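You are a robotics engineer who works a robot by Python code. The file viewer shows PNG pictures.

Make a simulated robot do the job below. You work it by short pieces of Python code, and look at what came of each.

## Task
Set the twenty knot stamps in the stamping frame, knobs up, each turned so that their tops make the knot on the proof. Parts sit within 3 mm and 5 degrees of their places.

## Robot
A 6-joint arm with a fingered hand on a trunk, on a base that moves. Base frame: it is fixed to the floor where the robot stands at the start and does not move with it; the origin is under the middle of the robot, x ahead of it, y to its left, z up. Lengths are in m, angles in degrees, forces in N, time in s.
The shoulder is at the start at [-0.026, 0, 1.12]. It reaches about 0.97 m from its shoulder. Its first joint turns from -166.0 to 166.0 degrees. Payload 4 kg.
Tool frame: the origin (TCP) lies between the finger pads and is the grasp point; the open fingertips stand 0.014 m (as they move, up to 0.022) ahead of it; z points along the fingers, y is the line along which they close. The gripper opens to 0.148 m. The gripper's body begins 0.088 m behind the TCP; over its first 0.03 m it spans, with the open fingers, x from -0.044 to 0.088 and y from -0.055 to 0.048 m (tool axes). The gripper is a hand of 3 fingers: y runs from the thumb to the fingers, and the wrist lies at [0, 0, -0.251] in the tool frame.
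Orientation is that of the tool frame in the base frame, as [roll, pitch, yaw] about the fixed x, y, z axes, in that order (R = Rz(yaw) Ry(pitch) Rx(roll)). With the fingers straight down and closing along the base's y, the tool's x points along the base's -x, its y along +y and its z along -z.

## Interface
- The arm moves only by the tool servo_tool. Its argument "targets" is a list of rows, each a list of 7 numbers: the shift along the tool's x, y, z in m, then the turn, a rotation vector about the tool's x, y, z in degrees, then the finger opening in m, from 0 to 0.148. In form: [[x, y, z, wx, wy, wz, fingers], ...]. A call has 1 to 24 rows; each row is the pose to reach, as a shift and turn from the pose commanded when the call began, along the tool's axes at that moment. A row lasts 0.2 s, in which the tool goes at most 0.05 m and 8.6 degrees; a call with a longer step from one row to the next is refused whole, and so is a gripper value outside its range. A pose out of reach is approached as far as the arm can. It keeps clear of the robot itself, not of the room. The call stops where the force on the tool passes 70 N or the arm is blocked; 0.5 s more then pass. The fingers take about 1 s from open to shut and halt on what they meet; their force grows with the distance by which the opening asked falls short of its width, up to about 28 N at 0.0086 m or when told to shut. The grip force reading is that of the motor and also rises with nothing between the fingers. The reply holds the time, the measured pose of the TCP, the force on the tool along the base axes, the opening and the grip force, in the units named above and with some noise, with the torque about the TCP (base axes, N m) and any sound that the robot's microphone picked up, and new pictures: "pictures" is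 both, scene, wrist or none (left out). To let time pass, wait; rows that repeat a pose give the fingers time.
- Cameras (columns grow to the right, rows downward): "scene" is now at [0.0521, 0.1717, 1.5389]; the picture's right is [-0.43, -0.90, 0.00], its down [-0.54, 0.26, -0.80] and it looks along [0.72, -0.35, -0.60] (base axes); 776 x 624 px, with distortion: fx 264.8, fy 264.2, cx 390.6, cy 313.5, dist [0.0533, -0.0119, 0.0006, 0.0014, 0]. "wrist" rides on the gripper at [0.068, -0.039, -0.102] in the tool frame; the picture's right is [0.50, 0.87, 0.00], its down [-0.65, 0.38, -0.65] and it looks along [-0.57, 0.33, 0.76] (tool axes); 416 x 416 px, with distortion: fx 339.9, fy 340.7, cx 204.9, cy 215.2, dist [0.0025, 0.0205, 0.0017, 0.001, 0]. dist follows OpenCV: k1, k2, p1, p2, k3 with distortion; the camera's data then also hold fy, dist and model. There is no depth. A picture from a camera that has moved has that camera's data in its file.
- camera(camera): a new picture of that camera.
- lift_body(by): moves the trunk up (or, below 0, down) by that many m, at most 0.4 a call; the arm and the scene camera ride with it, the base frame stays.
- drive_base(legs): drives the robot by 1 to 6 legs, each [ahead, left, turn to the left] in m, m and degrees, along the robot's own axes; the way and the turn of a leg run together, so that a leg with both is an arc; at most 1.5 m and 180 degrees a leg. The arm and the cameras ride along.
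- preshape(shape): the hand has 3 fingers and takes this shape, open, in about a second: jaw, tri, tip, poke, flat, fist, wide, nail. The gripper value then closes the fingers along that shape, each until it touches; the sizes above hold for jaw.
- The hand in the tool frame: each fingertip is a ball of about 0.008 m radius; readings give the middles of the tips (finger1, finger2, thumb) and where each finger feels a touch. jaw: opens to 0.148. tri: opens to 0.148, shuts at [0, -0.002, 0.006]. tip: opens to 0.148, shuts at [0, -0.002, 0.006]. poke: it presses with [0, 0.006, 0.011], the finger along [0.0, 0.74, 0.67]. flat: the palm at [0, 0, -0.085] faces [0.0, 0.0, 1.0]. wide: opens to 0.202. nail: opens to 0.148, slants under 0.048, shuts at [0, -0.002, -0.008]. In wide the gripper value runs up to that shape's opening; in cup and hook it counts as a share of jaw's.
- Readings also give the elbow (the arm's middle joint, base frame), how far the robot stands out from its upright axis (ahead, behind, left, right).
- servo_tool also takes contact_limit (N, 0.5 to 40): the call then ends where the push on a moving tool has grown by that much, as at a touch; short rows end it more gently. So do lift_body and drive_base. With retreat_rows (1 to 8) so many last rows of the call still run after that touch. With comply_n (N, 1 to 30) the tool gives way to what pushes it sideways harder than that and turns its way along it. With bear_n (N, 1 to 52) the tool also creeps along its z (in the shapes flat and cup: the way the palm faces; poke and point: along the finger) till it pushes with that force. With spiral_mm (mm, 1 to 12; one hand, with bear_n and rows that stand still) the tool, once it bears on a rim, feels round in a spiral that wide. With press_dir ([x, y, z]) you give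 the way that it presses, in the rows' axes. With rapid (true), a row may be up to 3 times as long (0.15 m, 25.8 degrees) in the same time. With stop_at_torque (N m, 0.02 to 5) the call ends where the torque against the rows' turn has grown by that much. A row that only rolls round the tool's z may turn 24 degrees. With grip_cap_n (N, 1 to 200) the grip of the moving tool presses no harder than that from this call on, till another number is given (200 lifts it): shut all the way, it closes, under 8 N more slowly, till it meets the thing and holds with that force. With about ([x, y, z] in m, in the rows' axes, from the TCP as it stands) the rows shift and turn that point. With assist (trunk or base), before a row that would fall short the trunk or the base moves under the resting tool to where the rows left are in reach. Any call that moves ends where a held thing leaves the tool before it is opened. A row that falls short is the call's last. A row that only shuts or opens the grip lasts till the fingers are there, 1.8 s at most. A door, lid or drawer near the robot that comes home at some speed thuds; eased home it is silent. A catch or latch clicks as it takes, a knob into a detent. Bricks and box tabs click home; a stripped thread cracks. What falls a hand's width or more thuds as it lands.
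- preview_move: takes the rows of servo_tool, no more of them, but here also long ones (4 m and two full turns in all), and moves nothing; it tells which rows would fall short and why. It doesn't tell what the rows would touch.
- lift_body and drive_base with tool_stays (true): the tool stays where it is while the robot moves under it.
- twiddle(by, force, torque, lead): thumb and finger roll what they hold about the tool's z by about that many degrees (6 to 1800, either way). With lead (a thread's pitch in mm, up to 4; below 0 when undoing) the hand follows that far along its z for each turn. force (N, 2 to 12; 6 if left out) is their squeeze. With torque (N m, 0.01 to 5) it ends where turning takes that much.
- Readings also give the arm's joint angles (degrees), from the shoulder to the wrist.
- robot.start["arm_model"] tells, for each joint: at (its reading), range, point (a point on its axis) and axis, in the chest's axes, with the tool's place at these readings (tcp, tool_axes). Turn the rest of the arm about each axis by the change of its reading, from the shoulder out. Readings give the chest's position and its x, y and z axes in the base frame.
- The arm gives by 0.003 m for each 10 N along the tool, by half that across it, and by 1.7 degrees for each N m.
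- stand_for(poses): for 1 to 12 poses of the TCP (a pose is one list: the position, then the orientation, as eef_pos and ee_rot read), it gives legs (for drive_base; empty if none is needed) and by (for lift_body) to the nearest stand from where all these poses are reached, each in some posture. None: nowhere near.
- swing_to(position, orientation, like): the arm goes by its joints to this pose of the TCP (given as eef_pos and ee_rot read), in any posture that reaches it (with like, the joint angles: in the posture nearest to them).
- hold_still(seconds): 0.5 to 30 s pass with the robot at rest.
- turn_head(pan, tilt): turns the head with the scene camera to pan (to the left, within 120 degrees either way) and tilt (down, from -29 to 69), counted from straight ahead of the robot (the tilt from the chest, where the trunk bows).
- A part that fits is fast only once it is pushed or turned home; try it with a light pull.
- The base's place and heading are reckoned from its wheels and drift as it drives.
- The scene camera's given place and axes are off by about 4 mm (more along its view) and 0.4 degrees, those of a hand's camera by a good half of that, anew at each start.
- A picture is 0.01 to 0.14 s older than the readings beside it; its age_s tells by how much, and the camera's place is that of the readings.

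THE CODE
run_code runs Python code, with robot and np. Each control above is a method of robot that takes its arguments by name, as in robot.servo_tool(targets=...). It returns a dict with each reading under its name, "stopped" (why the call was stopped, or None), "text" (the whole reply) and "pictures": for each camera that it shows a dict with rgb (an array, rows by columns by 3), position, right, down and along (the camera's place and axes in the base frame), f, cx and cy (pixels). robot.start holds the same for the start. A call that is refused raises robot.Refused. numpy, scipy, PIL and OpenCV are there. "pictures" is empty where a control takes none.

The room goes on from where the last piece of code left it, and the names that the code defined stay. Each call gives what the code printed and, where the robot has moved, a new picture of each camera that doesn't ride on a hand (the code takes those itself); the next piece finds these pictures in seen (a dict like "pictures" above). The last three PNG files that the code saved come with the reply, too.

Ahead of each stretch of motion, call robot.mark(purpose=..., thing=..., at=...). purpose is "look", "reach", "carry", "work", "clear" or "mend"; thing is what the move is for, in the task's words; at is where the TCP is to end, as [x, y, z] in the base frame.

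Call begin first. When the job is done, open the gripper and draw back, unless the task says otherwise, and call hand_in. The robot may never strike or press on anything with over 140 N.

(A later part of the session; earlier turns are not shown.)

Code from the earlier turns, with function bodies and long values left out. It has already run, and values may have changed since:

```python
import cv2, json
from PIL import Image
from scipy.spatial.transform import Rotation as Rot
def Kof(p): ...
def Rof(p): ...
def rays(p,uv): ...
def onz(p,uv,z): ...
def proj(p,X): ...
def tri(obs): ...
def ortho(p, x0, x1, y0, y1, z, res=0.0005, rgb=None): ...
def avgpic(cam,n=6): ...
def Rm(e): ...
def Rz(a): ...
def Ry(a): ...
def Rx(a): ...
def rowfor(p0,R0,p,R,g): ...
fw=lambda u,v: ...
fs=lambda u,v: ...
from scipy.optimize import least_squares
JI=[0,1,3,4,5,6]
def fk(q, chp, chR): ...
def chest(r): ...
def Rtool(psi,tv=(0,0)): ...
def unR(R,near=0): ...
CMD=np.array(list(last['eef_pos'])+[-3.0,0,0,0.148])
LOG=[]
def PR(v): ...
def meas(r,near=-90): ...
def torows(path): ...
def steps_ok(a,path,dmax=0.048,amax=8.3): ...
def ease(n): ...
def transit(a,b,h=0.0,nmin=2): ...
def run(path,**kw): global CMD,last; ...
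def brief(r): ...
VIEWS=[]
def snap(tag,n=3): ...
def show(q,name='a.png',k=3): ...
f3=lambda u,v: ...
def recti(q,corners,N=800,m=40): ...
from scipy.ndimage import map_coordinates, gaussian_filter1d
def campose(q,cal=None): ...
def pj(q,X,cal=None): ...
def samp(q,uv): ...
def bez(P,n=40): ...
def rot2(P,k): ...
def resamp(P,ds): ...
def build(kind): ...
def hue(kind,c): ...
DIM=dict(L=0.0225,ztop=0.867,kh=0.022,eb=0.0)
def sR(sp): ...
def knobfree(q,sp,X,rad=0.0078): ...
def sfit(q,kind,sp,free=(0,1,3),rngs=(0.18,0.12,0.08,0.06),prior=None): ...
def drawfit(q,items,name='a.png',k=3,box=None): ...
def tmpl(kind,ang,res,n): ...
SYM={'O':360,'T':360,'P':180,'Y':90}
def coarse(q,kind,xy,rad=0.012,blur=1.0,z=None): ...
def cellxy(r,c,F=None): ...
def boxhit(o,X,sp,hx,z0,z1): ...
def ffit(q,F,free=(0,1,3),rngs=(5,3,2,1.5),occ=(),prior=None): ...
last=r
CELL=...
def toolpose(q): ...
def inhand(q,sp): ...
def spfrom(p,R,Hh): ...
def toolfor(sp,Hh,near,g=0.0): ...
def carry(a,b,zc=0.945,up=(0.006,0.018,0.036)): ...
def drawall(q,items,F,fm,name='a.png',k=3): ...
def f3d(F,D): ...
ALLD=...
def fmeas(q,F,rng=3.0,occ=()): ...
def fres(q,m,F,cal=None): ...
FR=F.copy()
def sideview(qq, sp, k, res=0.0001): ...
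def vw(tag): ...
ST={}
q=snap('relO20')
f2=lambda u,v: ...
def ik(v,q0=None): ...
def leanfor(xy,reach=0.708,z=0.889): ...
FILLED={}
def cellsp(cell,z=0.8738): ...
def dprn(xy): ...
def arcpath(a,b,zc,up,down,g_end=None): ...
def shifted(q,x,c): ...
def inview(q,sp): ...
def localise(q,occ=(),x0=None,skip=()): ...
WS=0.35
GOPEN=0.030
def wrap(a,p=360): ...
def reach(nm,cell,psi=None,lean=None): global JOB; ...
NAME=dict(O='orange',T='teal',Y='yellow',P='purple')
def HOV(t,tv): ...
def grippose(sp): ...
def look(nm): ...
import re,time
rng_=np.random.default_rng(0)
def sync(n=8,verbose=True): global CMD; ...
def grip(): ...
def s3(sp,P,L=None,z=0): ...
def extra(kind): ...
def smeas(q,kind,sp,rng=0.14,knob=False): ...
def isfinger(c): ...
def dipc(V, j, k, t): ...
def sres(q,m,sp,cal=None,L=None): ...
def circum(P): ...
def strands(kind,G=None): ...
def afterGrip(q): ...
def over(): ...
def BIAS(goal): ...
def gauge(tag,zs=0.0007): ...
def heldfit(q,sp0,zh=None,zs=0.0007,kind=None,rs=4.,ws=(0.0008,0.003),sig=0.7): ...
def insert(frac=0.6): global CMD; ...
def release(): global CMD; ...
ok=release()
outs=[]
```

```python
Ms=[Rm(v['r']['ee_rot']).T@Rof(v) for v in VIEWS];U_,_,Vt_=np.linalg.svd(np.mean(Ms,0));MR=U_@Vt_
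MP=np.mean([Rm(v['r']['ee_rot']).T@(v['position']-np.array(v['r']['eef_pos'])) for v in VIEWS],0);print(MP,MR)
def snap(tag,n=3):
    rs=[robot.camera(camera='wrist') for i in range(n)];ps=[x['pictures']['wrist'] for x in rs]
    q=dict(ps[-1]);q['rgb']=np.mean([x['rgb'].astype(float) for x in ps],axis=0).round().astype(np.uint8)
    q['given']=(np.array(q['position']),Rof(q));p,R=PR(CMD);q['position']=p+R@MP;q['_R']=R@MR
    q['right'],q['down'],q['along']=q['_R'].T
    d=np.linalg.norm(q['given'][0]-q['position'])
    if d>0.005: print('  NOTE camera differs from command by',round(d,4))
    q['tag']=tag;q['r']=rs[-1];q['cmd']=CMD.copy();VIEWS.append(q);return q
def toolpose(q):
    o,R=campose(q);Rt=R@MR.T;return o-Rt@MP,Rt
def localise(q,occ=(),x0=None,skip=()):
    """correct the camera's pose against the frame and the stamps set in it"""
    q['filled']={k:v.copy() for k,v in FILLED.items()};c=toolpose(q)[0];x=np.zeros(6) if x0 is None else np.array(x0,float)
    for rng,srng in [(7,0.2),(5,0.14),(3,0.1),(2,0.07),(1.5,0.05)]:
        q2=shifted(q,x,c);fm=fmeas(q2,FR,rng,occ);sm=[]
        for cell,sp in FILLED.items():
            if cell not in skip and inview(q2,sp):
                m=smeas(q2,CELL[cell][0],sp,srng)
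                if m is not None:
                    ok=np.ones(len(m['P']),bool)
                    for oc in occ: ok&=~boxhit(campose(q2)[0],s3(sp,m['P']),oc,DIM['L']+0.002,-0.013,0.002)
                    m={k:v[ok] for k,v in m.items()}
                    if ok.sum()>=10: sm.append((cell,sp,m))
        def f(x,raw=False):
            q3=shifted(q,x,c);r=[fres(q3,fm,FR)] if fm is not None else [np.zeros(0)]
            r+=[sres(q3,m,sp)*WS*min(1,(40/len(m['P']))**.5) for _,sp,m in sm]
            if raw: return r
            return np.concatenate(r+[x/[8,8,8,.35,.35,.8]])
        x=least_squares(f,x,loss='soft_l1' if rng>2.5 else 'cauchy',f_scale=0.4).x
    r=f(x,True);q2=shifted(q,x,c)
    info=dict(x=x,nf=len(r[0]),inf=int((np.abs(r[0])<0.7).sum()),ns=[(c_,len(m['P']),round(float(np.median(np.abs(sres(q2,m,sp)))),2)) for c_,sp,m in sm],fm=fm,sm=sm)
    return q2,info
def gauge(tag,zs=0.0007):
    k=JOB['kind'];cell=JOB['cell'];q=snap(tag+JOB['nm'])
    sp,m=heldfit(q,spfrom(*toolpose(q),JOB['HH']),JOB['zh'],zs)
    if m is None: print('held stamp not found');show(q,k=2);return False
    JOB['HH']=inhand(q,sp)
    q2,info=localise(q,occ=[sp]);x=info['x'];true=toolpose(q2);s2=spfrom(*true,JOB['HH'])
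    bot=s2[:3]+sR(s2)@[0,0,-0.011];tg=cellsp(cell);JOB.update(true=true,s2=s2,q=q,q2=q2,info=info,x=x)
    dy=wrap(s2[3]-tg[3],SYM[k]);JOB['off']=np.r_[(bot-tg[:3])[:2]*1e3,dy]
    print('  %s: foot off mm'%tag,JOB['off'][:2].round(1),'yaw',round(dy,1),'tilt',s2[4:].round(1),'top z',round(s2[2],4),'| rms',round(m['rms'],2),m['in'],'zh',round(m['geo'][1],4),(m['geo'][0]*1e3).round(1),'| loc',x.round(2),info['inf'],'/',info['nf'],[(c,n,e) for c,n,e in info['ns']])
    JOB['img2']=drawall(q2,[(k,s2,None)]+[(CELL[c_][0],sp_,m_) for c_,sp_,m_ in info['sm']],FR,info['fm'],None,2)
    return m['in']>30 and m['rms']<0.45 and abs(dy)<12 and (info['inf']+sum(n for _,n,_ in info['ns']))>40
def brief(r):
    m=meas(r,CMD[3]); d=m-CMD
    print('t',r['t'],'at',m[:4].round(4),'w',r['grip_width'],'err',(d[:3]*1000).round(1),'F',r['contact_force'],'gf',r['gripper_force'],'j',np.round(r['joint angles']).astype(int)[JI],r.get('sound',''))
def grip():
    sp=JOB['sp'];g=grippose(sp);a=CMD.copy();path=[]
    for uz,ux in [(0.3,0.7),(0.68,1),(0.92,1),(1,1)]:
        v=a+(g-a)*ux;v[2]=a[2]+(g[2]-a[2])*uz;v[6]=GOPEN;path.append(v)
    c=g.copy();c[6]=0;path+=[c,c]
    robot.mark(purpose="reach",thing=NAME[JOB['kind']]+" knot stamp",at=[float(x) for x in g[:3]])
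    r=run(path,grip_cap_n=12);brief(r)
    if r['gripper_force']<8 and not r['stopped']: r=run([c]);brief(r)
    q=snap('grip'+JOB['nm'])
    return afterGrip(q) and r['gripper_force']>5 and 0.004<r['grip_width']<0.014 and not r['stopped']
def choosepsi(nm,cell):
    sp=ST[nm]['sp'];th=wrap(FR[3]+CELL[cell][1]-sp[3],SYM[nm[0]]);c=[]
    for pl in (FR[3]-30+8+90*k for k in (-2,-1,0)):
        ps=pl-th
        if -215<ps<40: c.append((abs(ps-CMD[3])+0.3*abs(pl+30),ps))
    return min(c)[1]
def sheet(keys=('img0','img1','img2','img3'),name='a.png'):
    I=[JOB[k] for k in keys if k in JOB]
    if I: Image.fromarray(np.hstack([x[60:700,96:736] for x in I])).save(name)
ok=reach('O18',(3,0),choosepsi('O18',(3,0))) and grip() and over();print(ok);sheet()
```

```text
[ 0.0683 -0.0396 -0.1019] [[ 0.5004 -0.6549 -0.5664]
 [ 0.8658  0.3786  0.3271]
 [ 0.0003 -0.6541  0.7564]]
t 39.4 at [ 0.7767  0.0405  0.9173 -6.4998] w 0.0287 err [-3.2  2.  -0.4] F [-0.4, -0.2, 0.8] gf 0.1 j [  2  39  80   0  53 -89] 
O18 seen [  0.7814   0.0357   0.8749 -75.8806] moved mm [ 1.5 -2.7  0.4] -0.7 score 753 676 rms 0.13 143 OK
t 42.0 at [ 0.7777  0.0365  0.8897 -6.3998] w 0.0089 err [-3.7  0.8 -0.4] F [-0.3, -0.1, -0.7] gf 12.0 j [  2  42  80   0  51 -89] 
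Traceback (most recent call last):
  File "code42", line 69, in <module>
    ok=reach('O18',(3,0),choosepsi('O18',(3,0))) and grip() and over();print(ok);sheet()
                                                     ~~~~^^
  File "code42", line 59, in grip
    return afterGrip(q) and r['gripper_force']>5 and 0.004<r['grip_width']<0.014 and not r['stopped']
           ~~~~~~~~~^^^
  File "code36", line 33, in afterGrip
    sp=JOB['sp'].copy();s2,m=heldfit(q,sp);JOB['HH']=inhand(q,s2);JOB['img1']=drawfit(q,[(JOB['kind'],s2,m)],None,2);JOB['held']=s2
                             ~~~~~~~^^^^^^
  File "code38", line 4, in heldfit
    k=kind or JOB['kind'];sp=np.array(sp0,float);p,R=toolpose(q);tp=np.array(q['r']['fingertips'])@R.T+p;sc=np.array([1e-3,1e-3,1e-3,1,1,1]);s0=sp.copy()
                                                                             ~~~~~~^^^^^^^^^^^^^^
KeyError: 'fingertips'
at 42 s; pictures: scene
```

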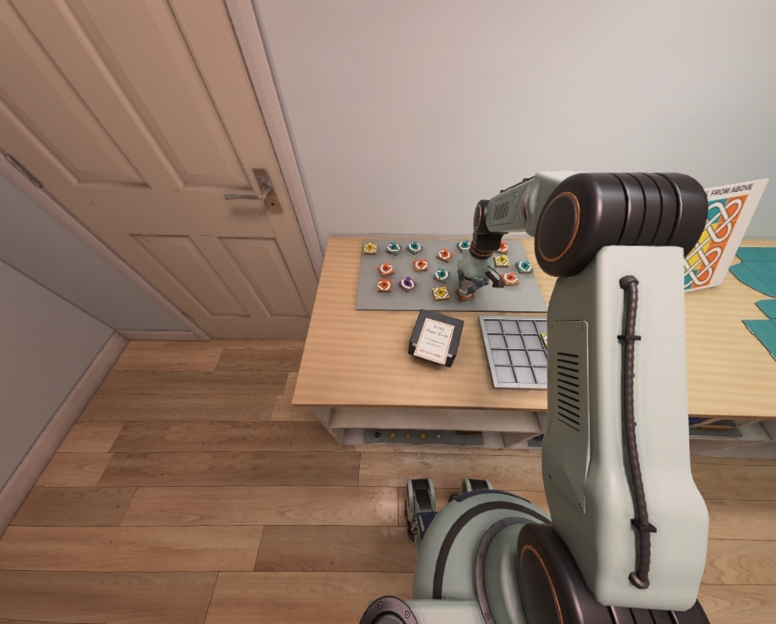

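```python
print(q.keys()); x=robot.camera(camera='wrist');print(x.keys(),x['text'])
for v in VIEWS:
    o,R=v.get('given',(np.array(v['position']),Rof(v)));Rt=R@MR.T;p=o-Rt@MP;psi,tv=unR(Rt,v['cmd'][3])
    print('%-10s'%v['tag'],'camtool-cmd',((p-v['cmd'][:3])*1e3).round(1),(np.r_[psi,tv]-v['cmd'][3:6]).round(2))
c0=CMD.copy();sync();sync();print(CMD-c0);brief(last);print(last['text'])
```

```text
dict_keys(['position', 'right', 'down', 'along', 'f', 'cx', 'cy', 'fy', 'dist', 'model', 'age_s', 'rgb', 'tag', 'r', 'cmd', '_R', '_f', 'filled'])
dict_keys(['stopped', 'text', 'taken', 'pictures']) taken
start      camtool-cmd [-0.9  0.4  0.2] [ 0.06  0.04 -0.01]
hoverO20   camtool-cmd [0.4 0.2 1.6] [-0.18 -0.15  0.03]
hoverO20b  camtool-cmd [0.4 0.2 1.6] [-0.18 -0.15  0.03]
hoverO20c  camtool-cmd [-1.6  0.7  0.5] [-0.12 -0.16  0.01]
hoverO20d  camtool-cmd [-1.5  0.4  0.8] [-0.13 -0.08  0.  ]
touchO20   camtool-cmd [ 0.2  0.8 -0.1] [-0.02 -0.07  0.02]
gripO20    camtool-cmd [-0.5  0.7  0.2] [-0.12 -0.12 -0.06]
gripO20b   camtool-cmd [-1.   0.7 -0.3] [-0.12 -0.1  -0.03]
overO20    camtool-cmd [-0.1  1.8 -0.2] [-0.   -0.09  0.05]
lowO20     camtool-cmd [-1.4  0.7 -0. ] [-0.13  0.09 -0.22]
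inO20      camtool-cmd [-0.2  0.2 -0.7] [ 0.07 -0.02 -0.02]
inO20b     camtool-cmd [-0.7  1.   0.2] [ 0.1  -0.15  0.13]
relO20     camtool-cmd [-0.   2.7 -0.3] [ 0.05 -0.03  0.1 ]
hoverY19   camtool-cmd [ 0.3 -2.1 -0.1] [-0.15 -0.14  0.3 ]
gripY19    camtool-cmd [-0.1 -1.7  0.6] [-0.1  -0.23  0.23]
overY19    camtool-cmd [ 0.1 -1.2 -1.2] [-0.33 -0.15  0.06]
overY19    camtool-cmd [ 0.1 -1.2 -1.2] [-0.33 -0.15  0.06]
inY19      camtool-cmd [-0.6 -0.9  0. ] [0.36 0.08 0.01]
relY19     camtool-cmd [-0.7 -0.9  0.2] [ 0.35  0.08 -0.01]
hoverO18   camtool-cmd [-2.7  1.7 -0.5] [ 0.75 -0.01  0.19]
gripO18    camtool-cmd [-3.3  0.5  1.4] [ 0.69 -0.03  0.17]
sync [-2.32  0.36 -0.05  0.09  0.16 -0.14]
sync [-0.07  0.09 -0.27  0.09  0.1   0.2 ]
[-0.0024  0.0005 -0.0003  0.1775  0.2631  0.0588  0.    ]
t 42.0 at [ 0.7777  0.0365  0.8897 -6.3998] w 0.0089 err [-1.4  0.3 -0. ] F [-0.3, -0.1, -0.7] gf 12.0 j [  2  42  80   0  51 -89] 
t: 42.0
eef_pos: [0.7777, 0.0365, 0.8897]
ee_rot: [-179.9, -0.2, 173.6]
contact_force: [-0.3, -0.1, -0.7]
mean force: [0.35, 0.0, -0.17]
ft_torque: [-0.03, 0.01, 0.01]
grip_width: 0.0089
gripper_force: 12.0
shape: jaw
fingertips: [[0.0099, 0.005, 0.0052], [-0.0094, 0.0052, 0.0065], [-0.0005, -0.0102, 0.0045]]
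touch: [[0.0048, 0.0028, 0.0047], [-0.0048, 0.0025, 0.0062], [-0.0006, -0.0061, 0.0045]]
joint angles: [2.4, 42.1, 0.0, 79.6, 0.3, 50.6, -89.2]
elbow: [0.4934, 0.0662, 1.3316]
joints allow a turn about the tool's z of: [260.0, -80.0]
trunk travel left (down, up): [-0.27, 0.047]
robot x, y, heading: [0.2105, 0.0897, -2.9]
stands out: [0.628, 0.282, 0.335, 0.26]
chest position: [0.1508, 0.095, 1.1236]
chest axes: [[0.9892, -0.0515, -0.1376], [0.052, 0.9986, 0.0], [0.1374, -0.0072, 0.9905]]
head pan, tilt: [0.0, 55.0]
stops so far: 1
at 42 s; pictures: scene
```

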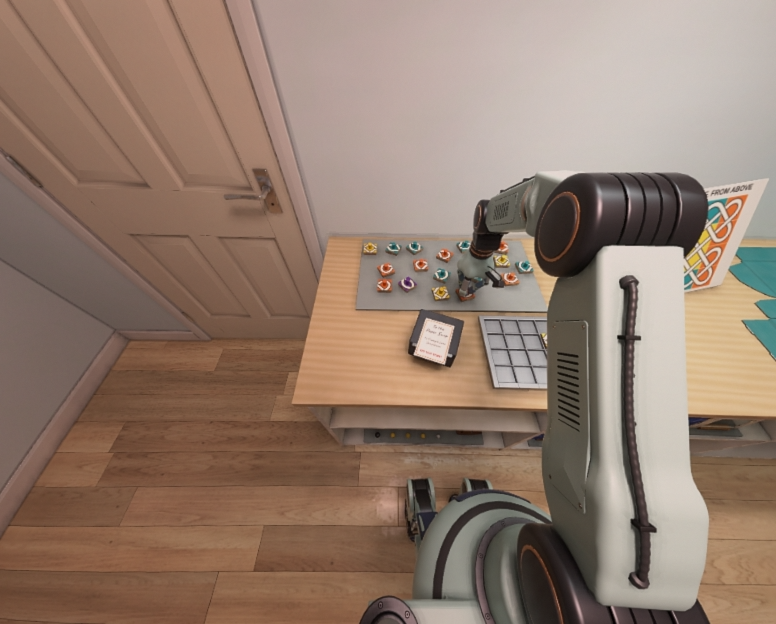

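```python
def sync(n=10,verbose=True):
    """find the commanded pose from previews (nothing moves)"""
    global CMD
    tips=np.array(last['fingertips']);obs=[];p0,R0=PR(CMD)
    for i in range(n):
        X=np.array([0.55,0.1,1.05])+rng_.uniform(-1,1,3)*[0.15,0.35,0.12];d=R0.T@(X-p0)
        w=Rot.from_matrix(R0.T@Rtool(rng_.uniform(-200,10),rng_.uniform(-45,45,2))).as_rotvec(degrees=True)
        t=robot.preview_move(targets=[[float(x) for x in d]+[float(x) for x in w]+[float(CMD[6])]])['text']
        P=np.array(json.loads(re.search(r'base frame\): (\[\[.*?\]\])',t).group(1)));obs.append((d,Rot.from_rotvec(np.radians(w)).as_matrix(),P))
    def f(x):
        p,R=PR(CMD+np.r_[x[:6]*[1e-3,1e-3,1e-3,1,1,1],0]);T=tips+x[6:].reshape(3,3)*1e-3
        return np.concatenate([(((d+T@W.T)@R.T+p-P)*1e3/0.3).ravel() for d,W,P in obs]+[x[6:]/0.7])
    o=least_squares(f,np.zeros(15));x=o.x
    if verbose: print('sync',x[:6].round(2),'tips',x[6:].round(1),'rms',np.sqrt(np.mean(o.fun**2)).round(2))
    CMD=CMD+np.r_[x[:6]*[1e-3,1e-3,1e-3,1,1,1],0]
t0=time.time();sync();print(time.time()-t0);sync();brief(last)
def snap(tag,n=3):
    ps=[robot.camera(camera='wrist')['pictures']['wrist'] for i in range(n)]
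    q=dict(ps[-1]);q['rgb']=np.mean([x['rgb'].astype(float) for x in ps],axis=0).round().astype(np.uint8)
    q['given']=(np.array(q['position']),Rof(q));p,R=PR(CMD);q['position']=p+R@MP;q['_R']=R@MR
    q['right'],q['down'],q['along']=q['_R'].T
    q['dev']=(q['given'][0]-q['given'][1]@MR.T@MP-p)*1e3
    if np.linalg.norm(q['dev'])>5: print('  NOTE camera differs from command by',q['dev'])
    q['tag']=tag;q['r']=last;q['cmd']=CMD.copy();VIEWS.append(q);return q
d=CMD-c0;JOB['sp'][:4]+=d[:4]
q=snap('gripO18');print(q['dev'])
ok=afterGrip(q) and over();print(ok,JOB['q']['dev']);sheet()
```

```text
sync [ 0.48  0.42  0.44  0.26 -0.26 -0.11] tips [-0.1  0.   0.1  0.4 -0.1 -0.4  0.6 -0.7  0.5] rms 0.91
0.8494272232055664
sync [-0.11 -0.08 -0.46  0.01 -0.04  0.07] tips [ 0.1 -0.1 -0.3  0.3 -0.2 -0.5  0.5 -0.8  0.4] rms 0.89
t 42.0 at [ 0.7777  0.0365  0.8897 -6.3998] w 0.0089 err [-1.7 -0.  -0. ] F [-0.3, -0.1, -0.7] gf 12.0 j [  2  42  80   0  51 -89] 
[-1.3291 -0.2941  1.7177]
  held [  0.7802   0.0351   0.875  -76.1469  -1.6137   0.5707] 0.16 111 in hand [-0.001  -0.0013  0.0148] geo (array([-0.0003,  0.0019]), np.float64(0.009283862151761012))
t 45.0 at [  0.5161  -0.0109   0.9057 -24.3972] w 0.0089 err [-1.3  0.4  0.4] F [0.3, 0.5, 0.6] gf 12.5 j [ 16  14 134   9  24 -92] 
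  over: foot off mm [-0.6  1.5] yaw 1.1 tilt [0.1 0.3] top z 0.8909 | rms 0.17 101 zh 0.0093 [-0.3  2.1] | loc [-0.51  1.57  0.38 -0.06  0.43  0.16] 118 / 119 []
True [-0.7781 -0.2671  0.5667]
at 45 s; pictures: scene, a.png
```

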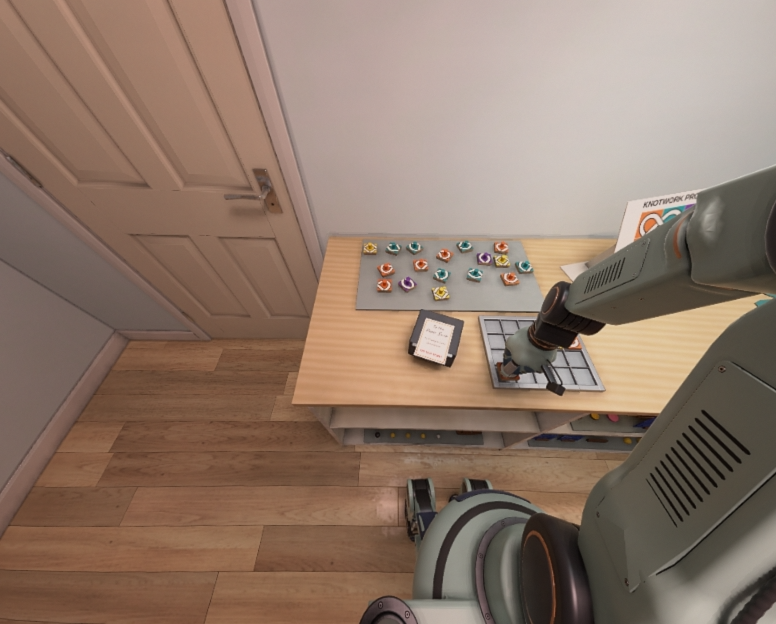

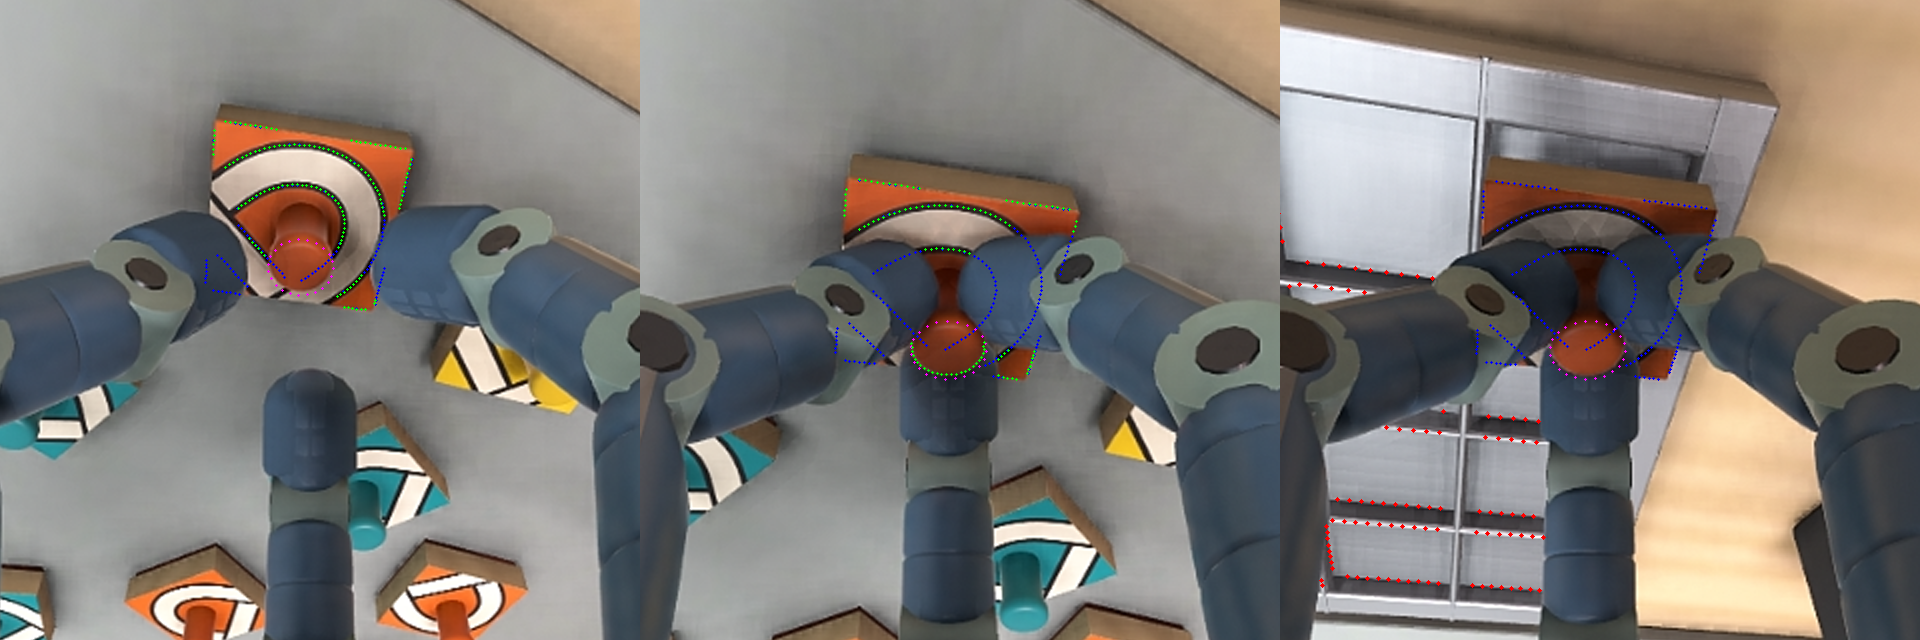

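```python
def fmeas(q,F,rng=3.0,occ=()):
    fl=q.get('filled',{})
    D=ALLD[[ (int(d[0]),int(d[1])) not in fl and not (d[5]==0 and (int(d[0]-d[2]),int(d[1]-d[3])) in fl) for d in ALLD]]
    if len(D)==0: return None
    o,R=campose(q);X=f3d(F,D)
    D2=D.copy();D2[:,5]=1-D[:,5];D3=D.copy();D3[:,4]+=0.02
    uv=pj(q,X);tg=pj(q,f3d(F,D3))-uv;n=np.c_[-tg[:,1],tg[:,0]];n/=np.linalg.norm(n,axis=1)[:,None]+1e-12
    wd=((pj(q,f3d(F,D2))-uv)*n).sum(1);n*=np.sign(wd)[:,None];wd=np.abs(wd)
    nw=-np.c_[D[:,2:4],0*D[:,0]]@Rz(F[3]).T;fc=((o-X)*nw).sum(1)
    ok=np.where(D[:,5]==1,(fc>0.012)&(wd>2.5),(fc>0)&(wd>1.5))&(uv>8).all(1)&(uv<407).all(1)&(((X-o)@R[:,2])>0.03)
    for sp in list(occ)+list(fl.values()):
        ok&=~boxhit(o,X,sp,DIM['L']+0.0025,-0.014,0.002)&~boxhit(o,X,sp,0.009,0,0.022)
    D,uv,n,wd,X=D[ok],uv[ok],n[ok],wd[ok],X[ok]
    if len(D)==0: return None
    ds=0.25;k=16;t=np.arange(-rng-4,rng+4.01,ds)
    C=samp(q,uv[:,None]+n[:,None]*t[None,:,None]);V=C.mean(-1);G=-gaussian_filter1d(V,2,axis=1,order=1);G2=-gaussian_filter1d(V,4,axis=1,order=2);out=[]
    for i in np.where(np.isfinite(V).all(1))[0]:
        g=G[i] if D[i,5] else G2[i]
        j=k+np.argmax(g[k:-k])
        if j<=k or j>=len(t)-k-1: continue
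        if D[i,5]:
            br,dk=C[i,j-6],C[i,j+6]
            if br.mean()-dk.mean()<28 or br.mean()<85 or np.ptp(br)>30 or np.ptp(dk)>16 or V[i,j-14]<V[i,j-6]-25: continue
        else:
            jj=j+4+np.argmin(V[i,j+4:j+15]);br,dk=C[i,j],C[i,jj]
            if br.mean()-dk.mean()<35 or br.mean()<125 or np.ptp(br)>30 or np.ptp(dk)>20 or V[i,j-14:j].min()>V[i,j]-8: continue
        a,b,c=g[j-1:j+2];out.append((i,t[j]+ds*0.5*(a-c)/(a-2*b+c-1e-9)))
    if not out: return None
    i=np.array([x[0] for x in out]);tt=np.array([x[1] for x in out])
    return dict(D=D[i],uv=uv[i]+n[i]*tt[:,None],n=n[i])
gauge('over');Image.fromarray(JOB['img2']).resize((1248,1248)).save('a.png')
```

```text
over: foot off mm [-0.4  1.4] yaw 1.2 tilt [0.1 0.2] top z 0.8907 | rms 0.18 102 zh 0.0093 [-0.3  2.1] | loc [-0.4   1.44  0.16 -0.04  0.37  0.17] 140 / 142 []
at 45 s; pictures: a.png
```

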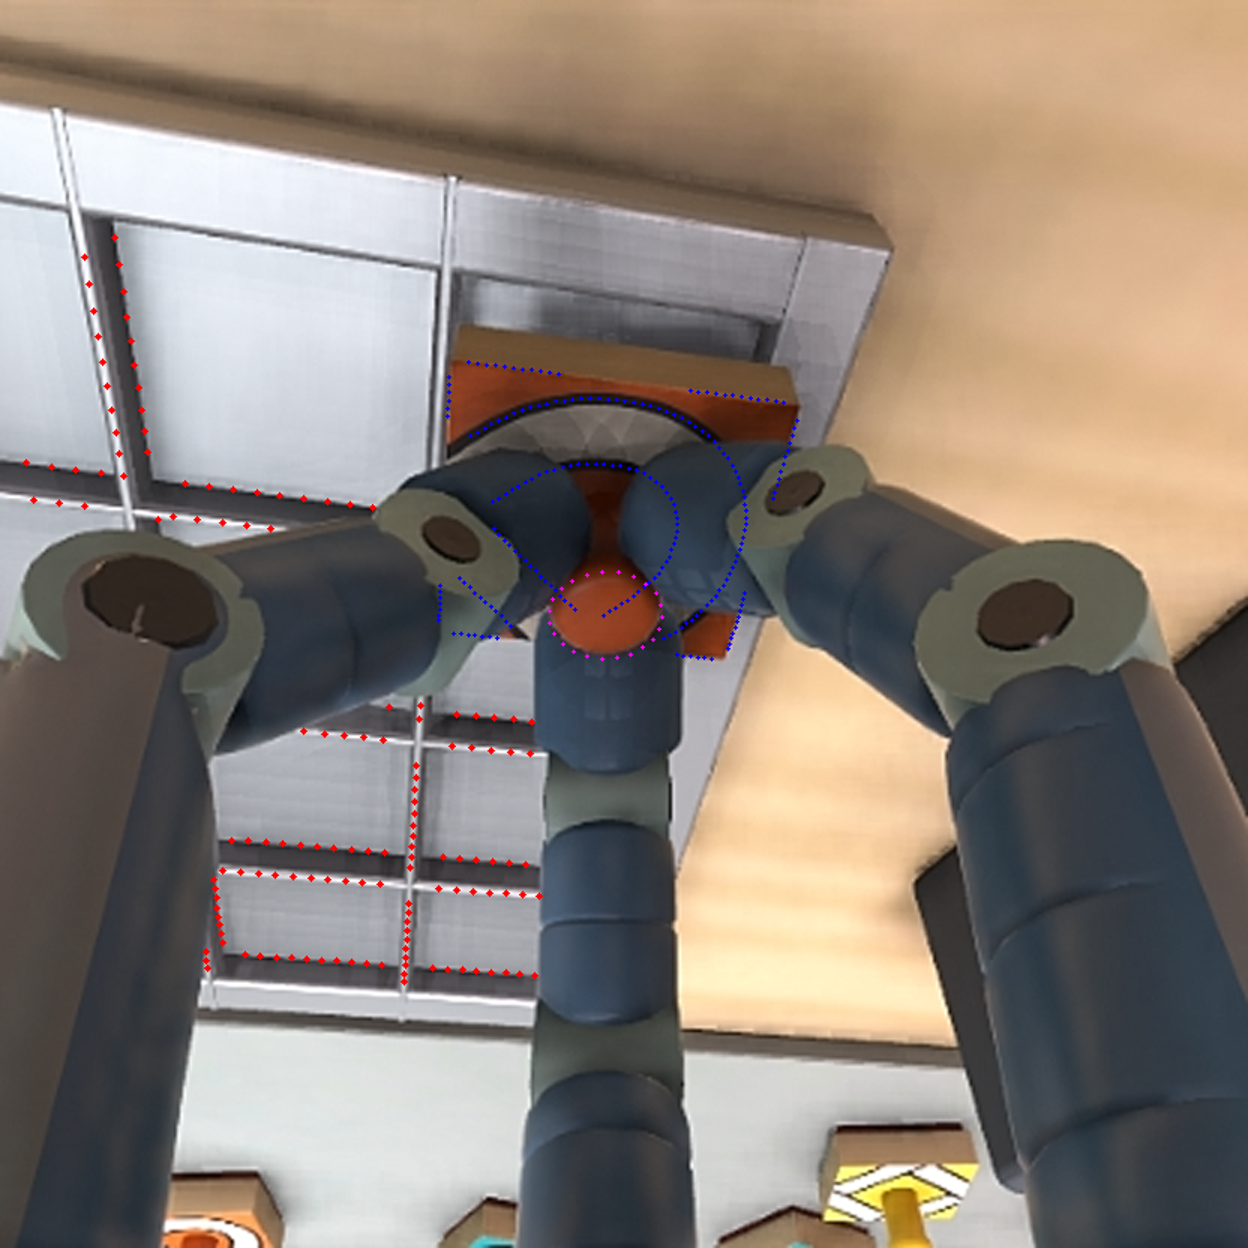

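```python
ZSEAT=0.8736
def insert():
    """lower the held stamp into its cell, lining it up in the first rows"""
    global CMD,last
    cell=JOB['cell'];k=JOB['kind'];s2=JOB['s2'];tg=cellsp(cell,ZSEAT);tg[3]=s2[3]+wrap(tg[3]-s2[3],SYM[k])
    want=toolfor(tg,JOB['HH'],CMD[3]);psi,tv=unR(JOB['true'][1],CMD[3]);now=np.r_[JOB['true'][0],psi,tv,0]
    d=want-now;d[6]=0;b=CMD+d;b[6]=0;H=-d[2]
    hs=[h for h in (0.011,0.008,0.0055,0.0032,0.0012,-0.0004) if h<H-0.0005];path=[]
    for h in hs: v=b.copy();v[2]+=h;path.append(v)
    v=CMD+d*(0.9 if H>0.012 else 1);v[2]=CMD[2]-(H-hs[0])*(0.5 if H>0.012 else 0);v[6]=0
    path=(transit(CMD,v,0,1) if not steps_ok(CMD,[v]) else [v])+path
    robot.mark(purpose="carry",thing=NAME[k]+" knot stamp",at=[float(x) for x in b[:3]])
    r=robot.servo_tool(targets=torows(path),contact_limit=4.5);last=r;LOG.append(r)
    if r['stopped']:
        CMD=meas(r,CMD[3]);CMD[6]=0;CMD[3:6]=b[3:6];sync(14,False);print('  touch:',r['stopped'][:18],'of',len(path),'vs aim',((CMD-b)[:3]*1e3).round(1))
    else: CMD=path[-1].copy()
    brief(r);ok=gauge('in',0.001)
    return ok and JOB['s2'][2]<ZSEAT+0.0022 and np.abs(JOB['off'][:2]).max()<1.6 and np.abs(JOB['s2'][4:]).max()<5
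ok=insert() and release();print(ok);sheet(('img2','img3'))
```

```text
t 46.9 at [  0.5163  -0.0119   0.888  -25.6944] w 0.0089 err [-1.4  0.7  0.2] F [-0.7, 0.3, 1.2] gf 12.0 j [ 16  16 134  10  21 -92] 
  in: foot off mm [ 0.3 -0.5] yaw 0.2 tilt [0.1 0.5] top z 0.8739 | rms 0.15 110 zh 0.0092 [-0.2  1.8] | loc [0.19 0.85 0.73 0.03 0.19 0.07] 135 / 136 []
  set (3, 0) off mm [ 0.1 -0.5  0.3] deg [-0.1 -0.5  0.2] rms 0.2 140 loc [0.63 0.79 0.57 0.07 0.18 0.07] err [-1.1  0.7  0.1]
True
at 48 s; pictures: scene, a.png
```

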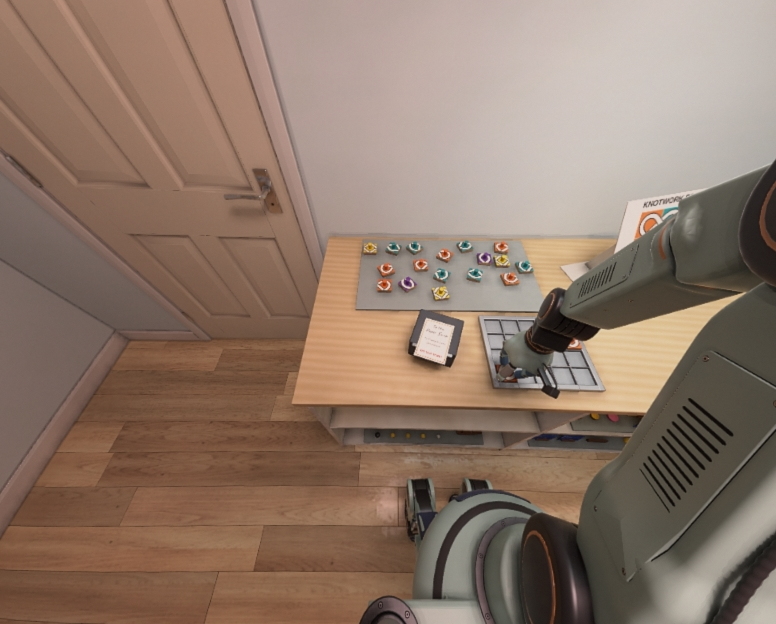

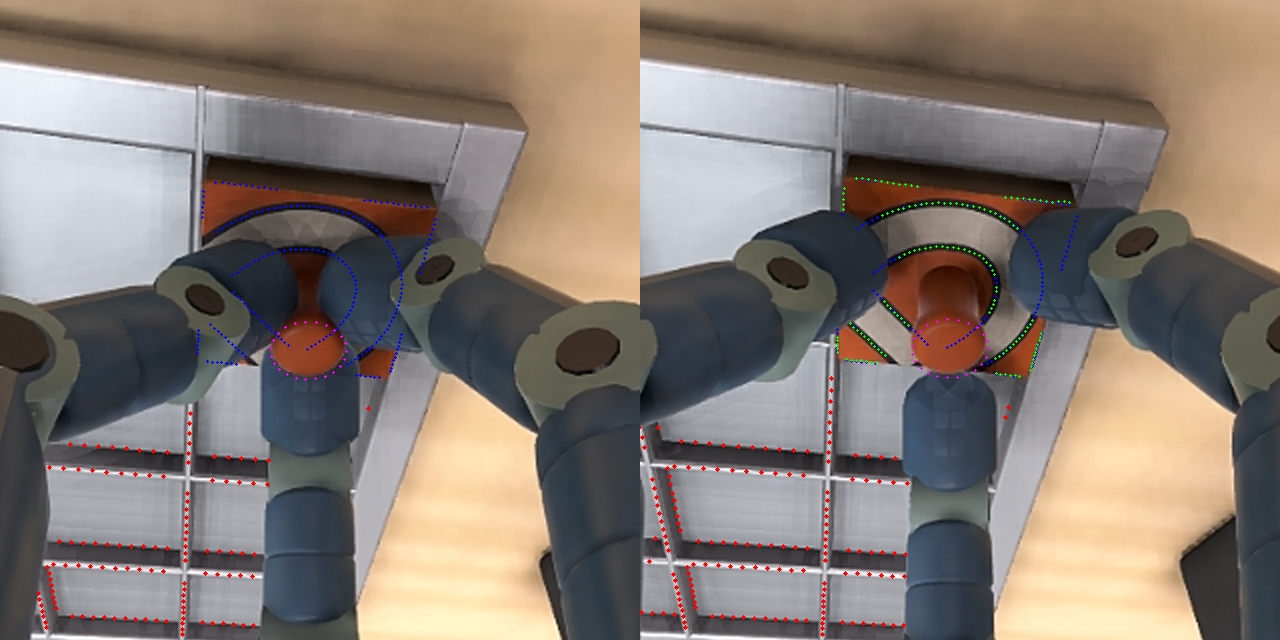

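```python
MP=MP+0.0017*np.array([0.5,0.866,0]);FR[1]+=0.0008;FR[2]-=0.0
for v in FILLED.values(): v[1]+=0.0008
for d in ST.values(): d['sp'][:2]+=[-0.0012,0.0]
def do(nm,cell,psi=None):
    print('=====',nm,cell)
    ok=reach(nm,cell,choosepsi(nm,cell) if psi is None else psi) and grip() and over()
    if ok and (np.abs(JOB['off'][:2]).max()>5): ok=False
    ok=ok and insert() and release()
    print('OK' if ok else 'HALT');return ok
ok=do('O14',(1,0));sheet(('img0','img2','img3'))
```

```text
===== O14 (1, 0)
t 51.1 at [  0.8323  -0.1205   0.9175 -16.1999] w 0.028 err [-0.9 -0.1 -0.2] F [-0.2, -0.1, -0.3] gf 0.1 j [ 15  55  48   2  69 -93] 
O14 seen [  0.833   -0.1187   0.8752 -84.7617] moved mm [-0.2  1.6  0.7] -0.6 score 793 724 rms 0.17 145 OK
t 53.7 at [  0.8332  -0.1191   0.8899 -16.2   ] w 0.0066 err [ 0.2 -0.4 -0.5] F [0.0, 0.0, 0.0] gf 11.9 j [ 15  57  49   2  66 -93] 
  held [  0.8325  -0.1152   0.8759 -84.7733  -0.1071  -1.5401] 0.15 116 in hand [0.0014 0.0032 0.0146] geo (array([-0.0001, -0.0007]), np.float64(0.009070954785724636))
t 56.5 at [  0.6154  -0.0224   0.9046 -25.0966] w 0.0067 err [ 1.4 -0.4 -0.5] F [-0.1, 0.3, -0.4] gf 12.1 j [ 12  24 114   3  36 -82] 
  over: foot off mm [2. 0.] yaw 1.1 tilt [-0.9  0.6] top z 0.8908 | rms 0.17 107 zh 0.0088 [-0.4 -0.5] | loc [ 2.07  0.11  0.08 -0.1   0.01  0.23] 119 / 119 []
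t 58.4 at [  0.6133  -0.0222   0.8878 -26.4058] w 0.0066 err [1.6 0.2 0.3] F [0.6, -0.4, -1.2] gf 12.5 j [ 13  26 115   5  33 -83] 
  in: foot off mm [-0.4  0.2] yaw 0.5 tilt [ 0.  -0.2] top z 0.8737 | rms 0.17 112 zh 0.0088 [-0.3 -0.6] | loc [ 1.61  0.29  0.56 -0.17  0.08 -0.01] 92 / 92 []
  set (1, 0) off mm [-1.   0.3  1. ] deg [-0.1 -0.5  0.7] rms 0.18 138 loc [ 1.55  0.26  0.58 -0.1   0.07  0.01] err [1.5 0.2 0.3]
OK
at 60 s; pictures: scene, a.png
```

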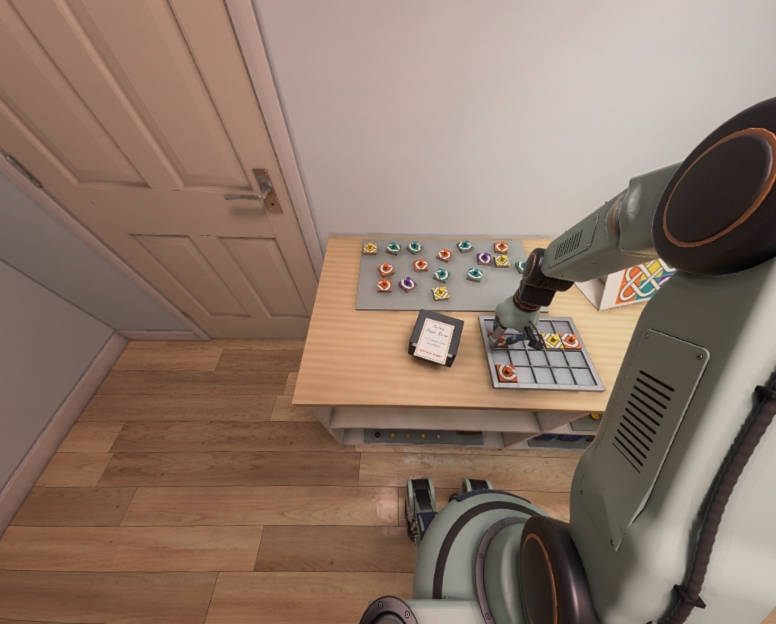

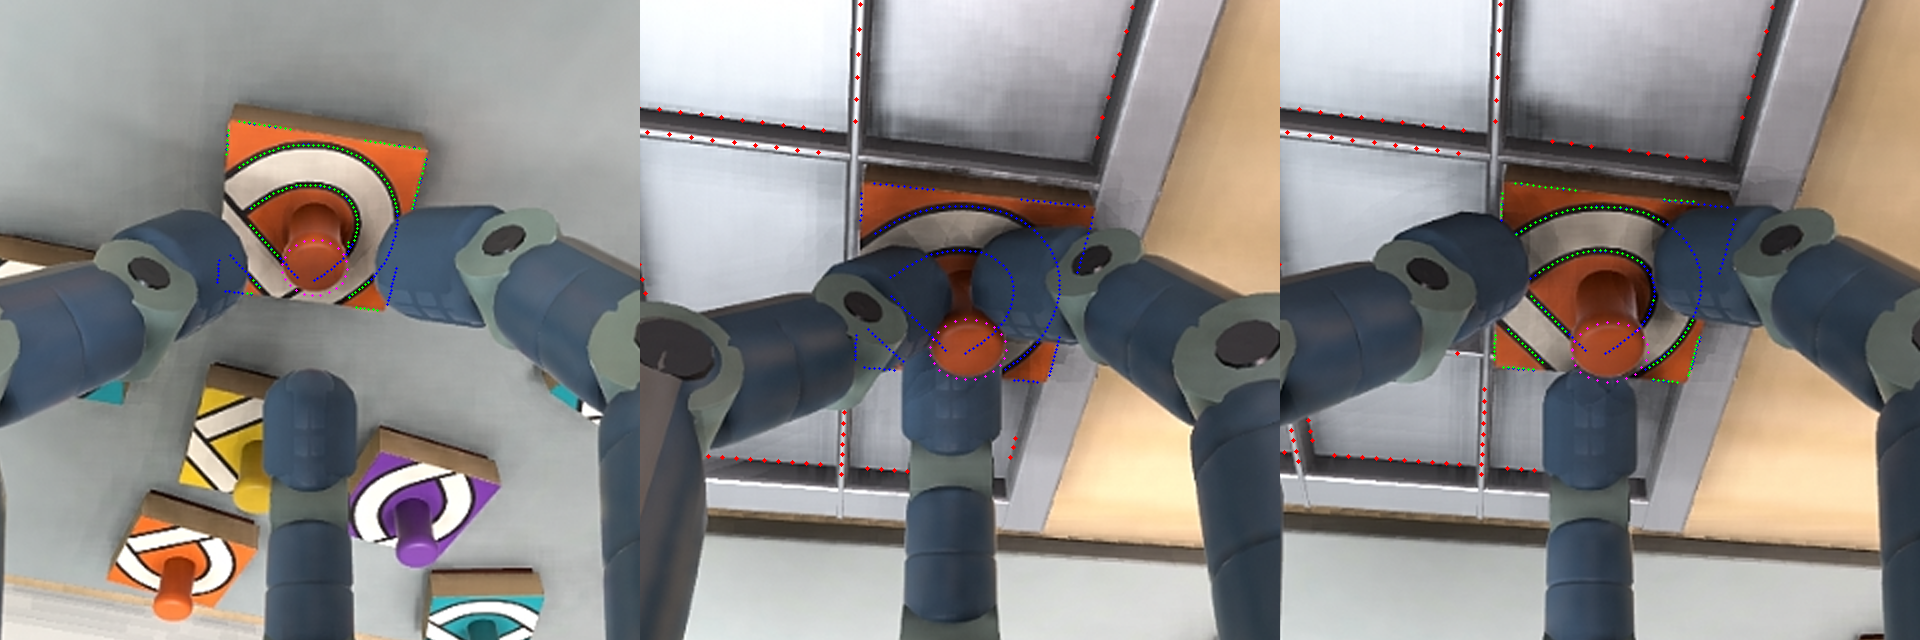

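```python
MP=MP-0.0005*np.array([0.5,0.866,0])
FR[1]-=0.0005
for v in FILLED.values(): v[1]-=0.0005
ST['T13']['sp'][:4]=[0.8575,-0.0135,0.8745,-23.8];ST['O6']['sp'][:4]=[0.955,0.0675,0.8745,53]
ok=do('Y17',(1,1));sheet(('img0','img2','img3'),'a.png')
if ok: ok=do('T13',(1,2));sheet(('img0','img2','img3'),'b.png')
```

```text
===== Y17 (1, 1)
t 62.0 at [  0.784    0.1098   0.9194 -17.1   ] w 0.03 err [-0.9 -1.4  1.7] F [-0.1, 0.4, -0.4] gf 0.0 j [ -5  40  79  -1  54 -71] 
Y17 seen [0.7846 0.1117 0.8734 6.5859] moved mm [-0.3  0.5 -1.1] 1.3 score 800 516 rms 0.11 133 OK
t 64.5 at [  0.7848   0.1119   0.8903 -17.1   ] w 0.0087 err [0.2 0.2 1.7] F [-0.6, 0.3, 0.6] gf 12.0 j [ -5  42  79  -1  50 -71] 
  held [ 0.7851  0.112   0.8737  8.0185  0.0091 -0.7226] 0.15 105 in hand [-0.0004  0.0005  0.0148] geo (array([-0.0004, -0.0005]), np.float64(0.009326805089142224))
t 67.3 at [  0.6115  -0.0675   0.906  -28.9   ] w 0.0086 err [ 1.4 -0.5  0.7] F [-1.1, 0.0, 0.2] gf 12.1 j [ 18  25 113   4  36 -85] 
  over: foot off mm [ 1.6 -0.1] yaw -0.4 tilt [-0.2  0.2] top z 0.8913 | rms 0.18 99 zh 0.0093 [-0.4 -0.4] | loc [ 1.57  0.05  0.71 -0.02  0.07 -0.09] 145 / 146 [((1, 3), 63, 0.31), ((1, 0), 121, 0.13)]
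t 69.1 at [  0.6091  -0.0661   0.8875 -28.2995] w 0.0094 err [0.7 0.9 0.2] F [0.8, 0.0, 2.3] gf 11.9 j [ 18  27 113   4  33 -86] 
  in: foot off mm [0.1 0.1] yaw -0.1 tilt [-0.3 -0. ] top z 0.8737 | rms 0.17 103 zh 0.009 [-0.6 -0.5] | loc [ 1.59  0.22  1.   -0.26  0.3   0.04] 129 / 129 [((1, 0), 105, 0.19)]
  set (1, 1) off mm [-0.   0.1  0.1] deg [-0.2 -0.1  0.1] rms 0.25 117 loc [ 1.49  0.29  0.51 -0.25  0.3   0.06] err [ 0.7  0.9 -0.3]
OK
===== T13 (1, 2)
t 72.5 at [  0.8585  -0.0115   0.9185 -45.6999] w 0.028 err [1.  2.  0.8] F [-0.3, 1.0, 0.7] gf 0.0 j [  6  55  48   1  69 -53] 
T13 seen [  0.8561  -0.0144   0.8744 -23.3522] moved mm [-1.4 -0.9 -0.1] 0.4 score 759 636 rms 0.14 136 OK
t 74.9 at [  0.8565  -0.0154   0.8905 -45.7   ] w 0.008 err [ 0.4 -1.   0.9] F [0.2, 0.9, -0.5] gf 7.9 j [  6  57  49   1  66 -54] 
t 75.2 at [  0.8565  -0.0154   0.8905 -45.7   ] w 0.008 err [ 0.4 -1.   0.9] F [0.3, 0.3, -0.1] gf 8.7 j [  6  57  49   1  66 -54] 
  held [  0.8569  -0.0132   0.8741 -26.4424  -1.2382  -1.0368] 0.18 108 in hand [0.0004 0.0014 0.0155] geo (array([-0.0007, -0.0005]), np.float64(0.009977109336338464))
t 81.3 at [   0.6062   -0.112     0.9066 -203.2013] w 0.0082 err [-0.8  1.   0.6] F [-0.4, 0.6, 0.2] gf 8.6 j [ 23  25 112   5  34  83] 
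  over: foot off mm [2.6 1.2] yaw 0.5 tilt [ 0.9 -0.6] top z 0.8918 | rms 0.28 99 zh 0.0098 [-0.8 -0.7] | loc [ 2.38  1.07  1.16  0.07 -0.09  0.15] 206 / 208 [((1, 4), 50, 0.35), ((1, 3), 76, 0.21), ((1, 0), 81, 0.19), ((1, 1), 136, 0.1)]
t 83.2 at [   0.6056   -0.1133    0.8884 -203.7159] w 0.0084 err [0.9 0.5 1.1] F [-0.5, -0.6, 1.8] gf 11.3 j [ 23  27 112   4  32  86] 
  in: foot off mm [ 0.5 -0.6] yaw 0.1 tilt [0.  0.1] top z 0.8737 | rms 0.17 107 zh 0.0096 [-1.  -0.7] | loc [ 3.12  0.57  1.46 -0.07 -0.24  0.18] 205 / 208 [((1, 4), 35, 0.38), ((1, 3), 78, 0.27), ((1, 1), 101, 0.14)]
  set (1, 2) off mm [ 0.8 -0.5  0.4] deg [-0.2  0.4 -0.2] rms 0.15 125 loc [ 3.18  0.64  0.47 -0.04 -0.2   0.19] err [1.8 1.  0.5]
OK
at 84 s; pictures: scene, a.png, b.png
```

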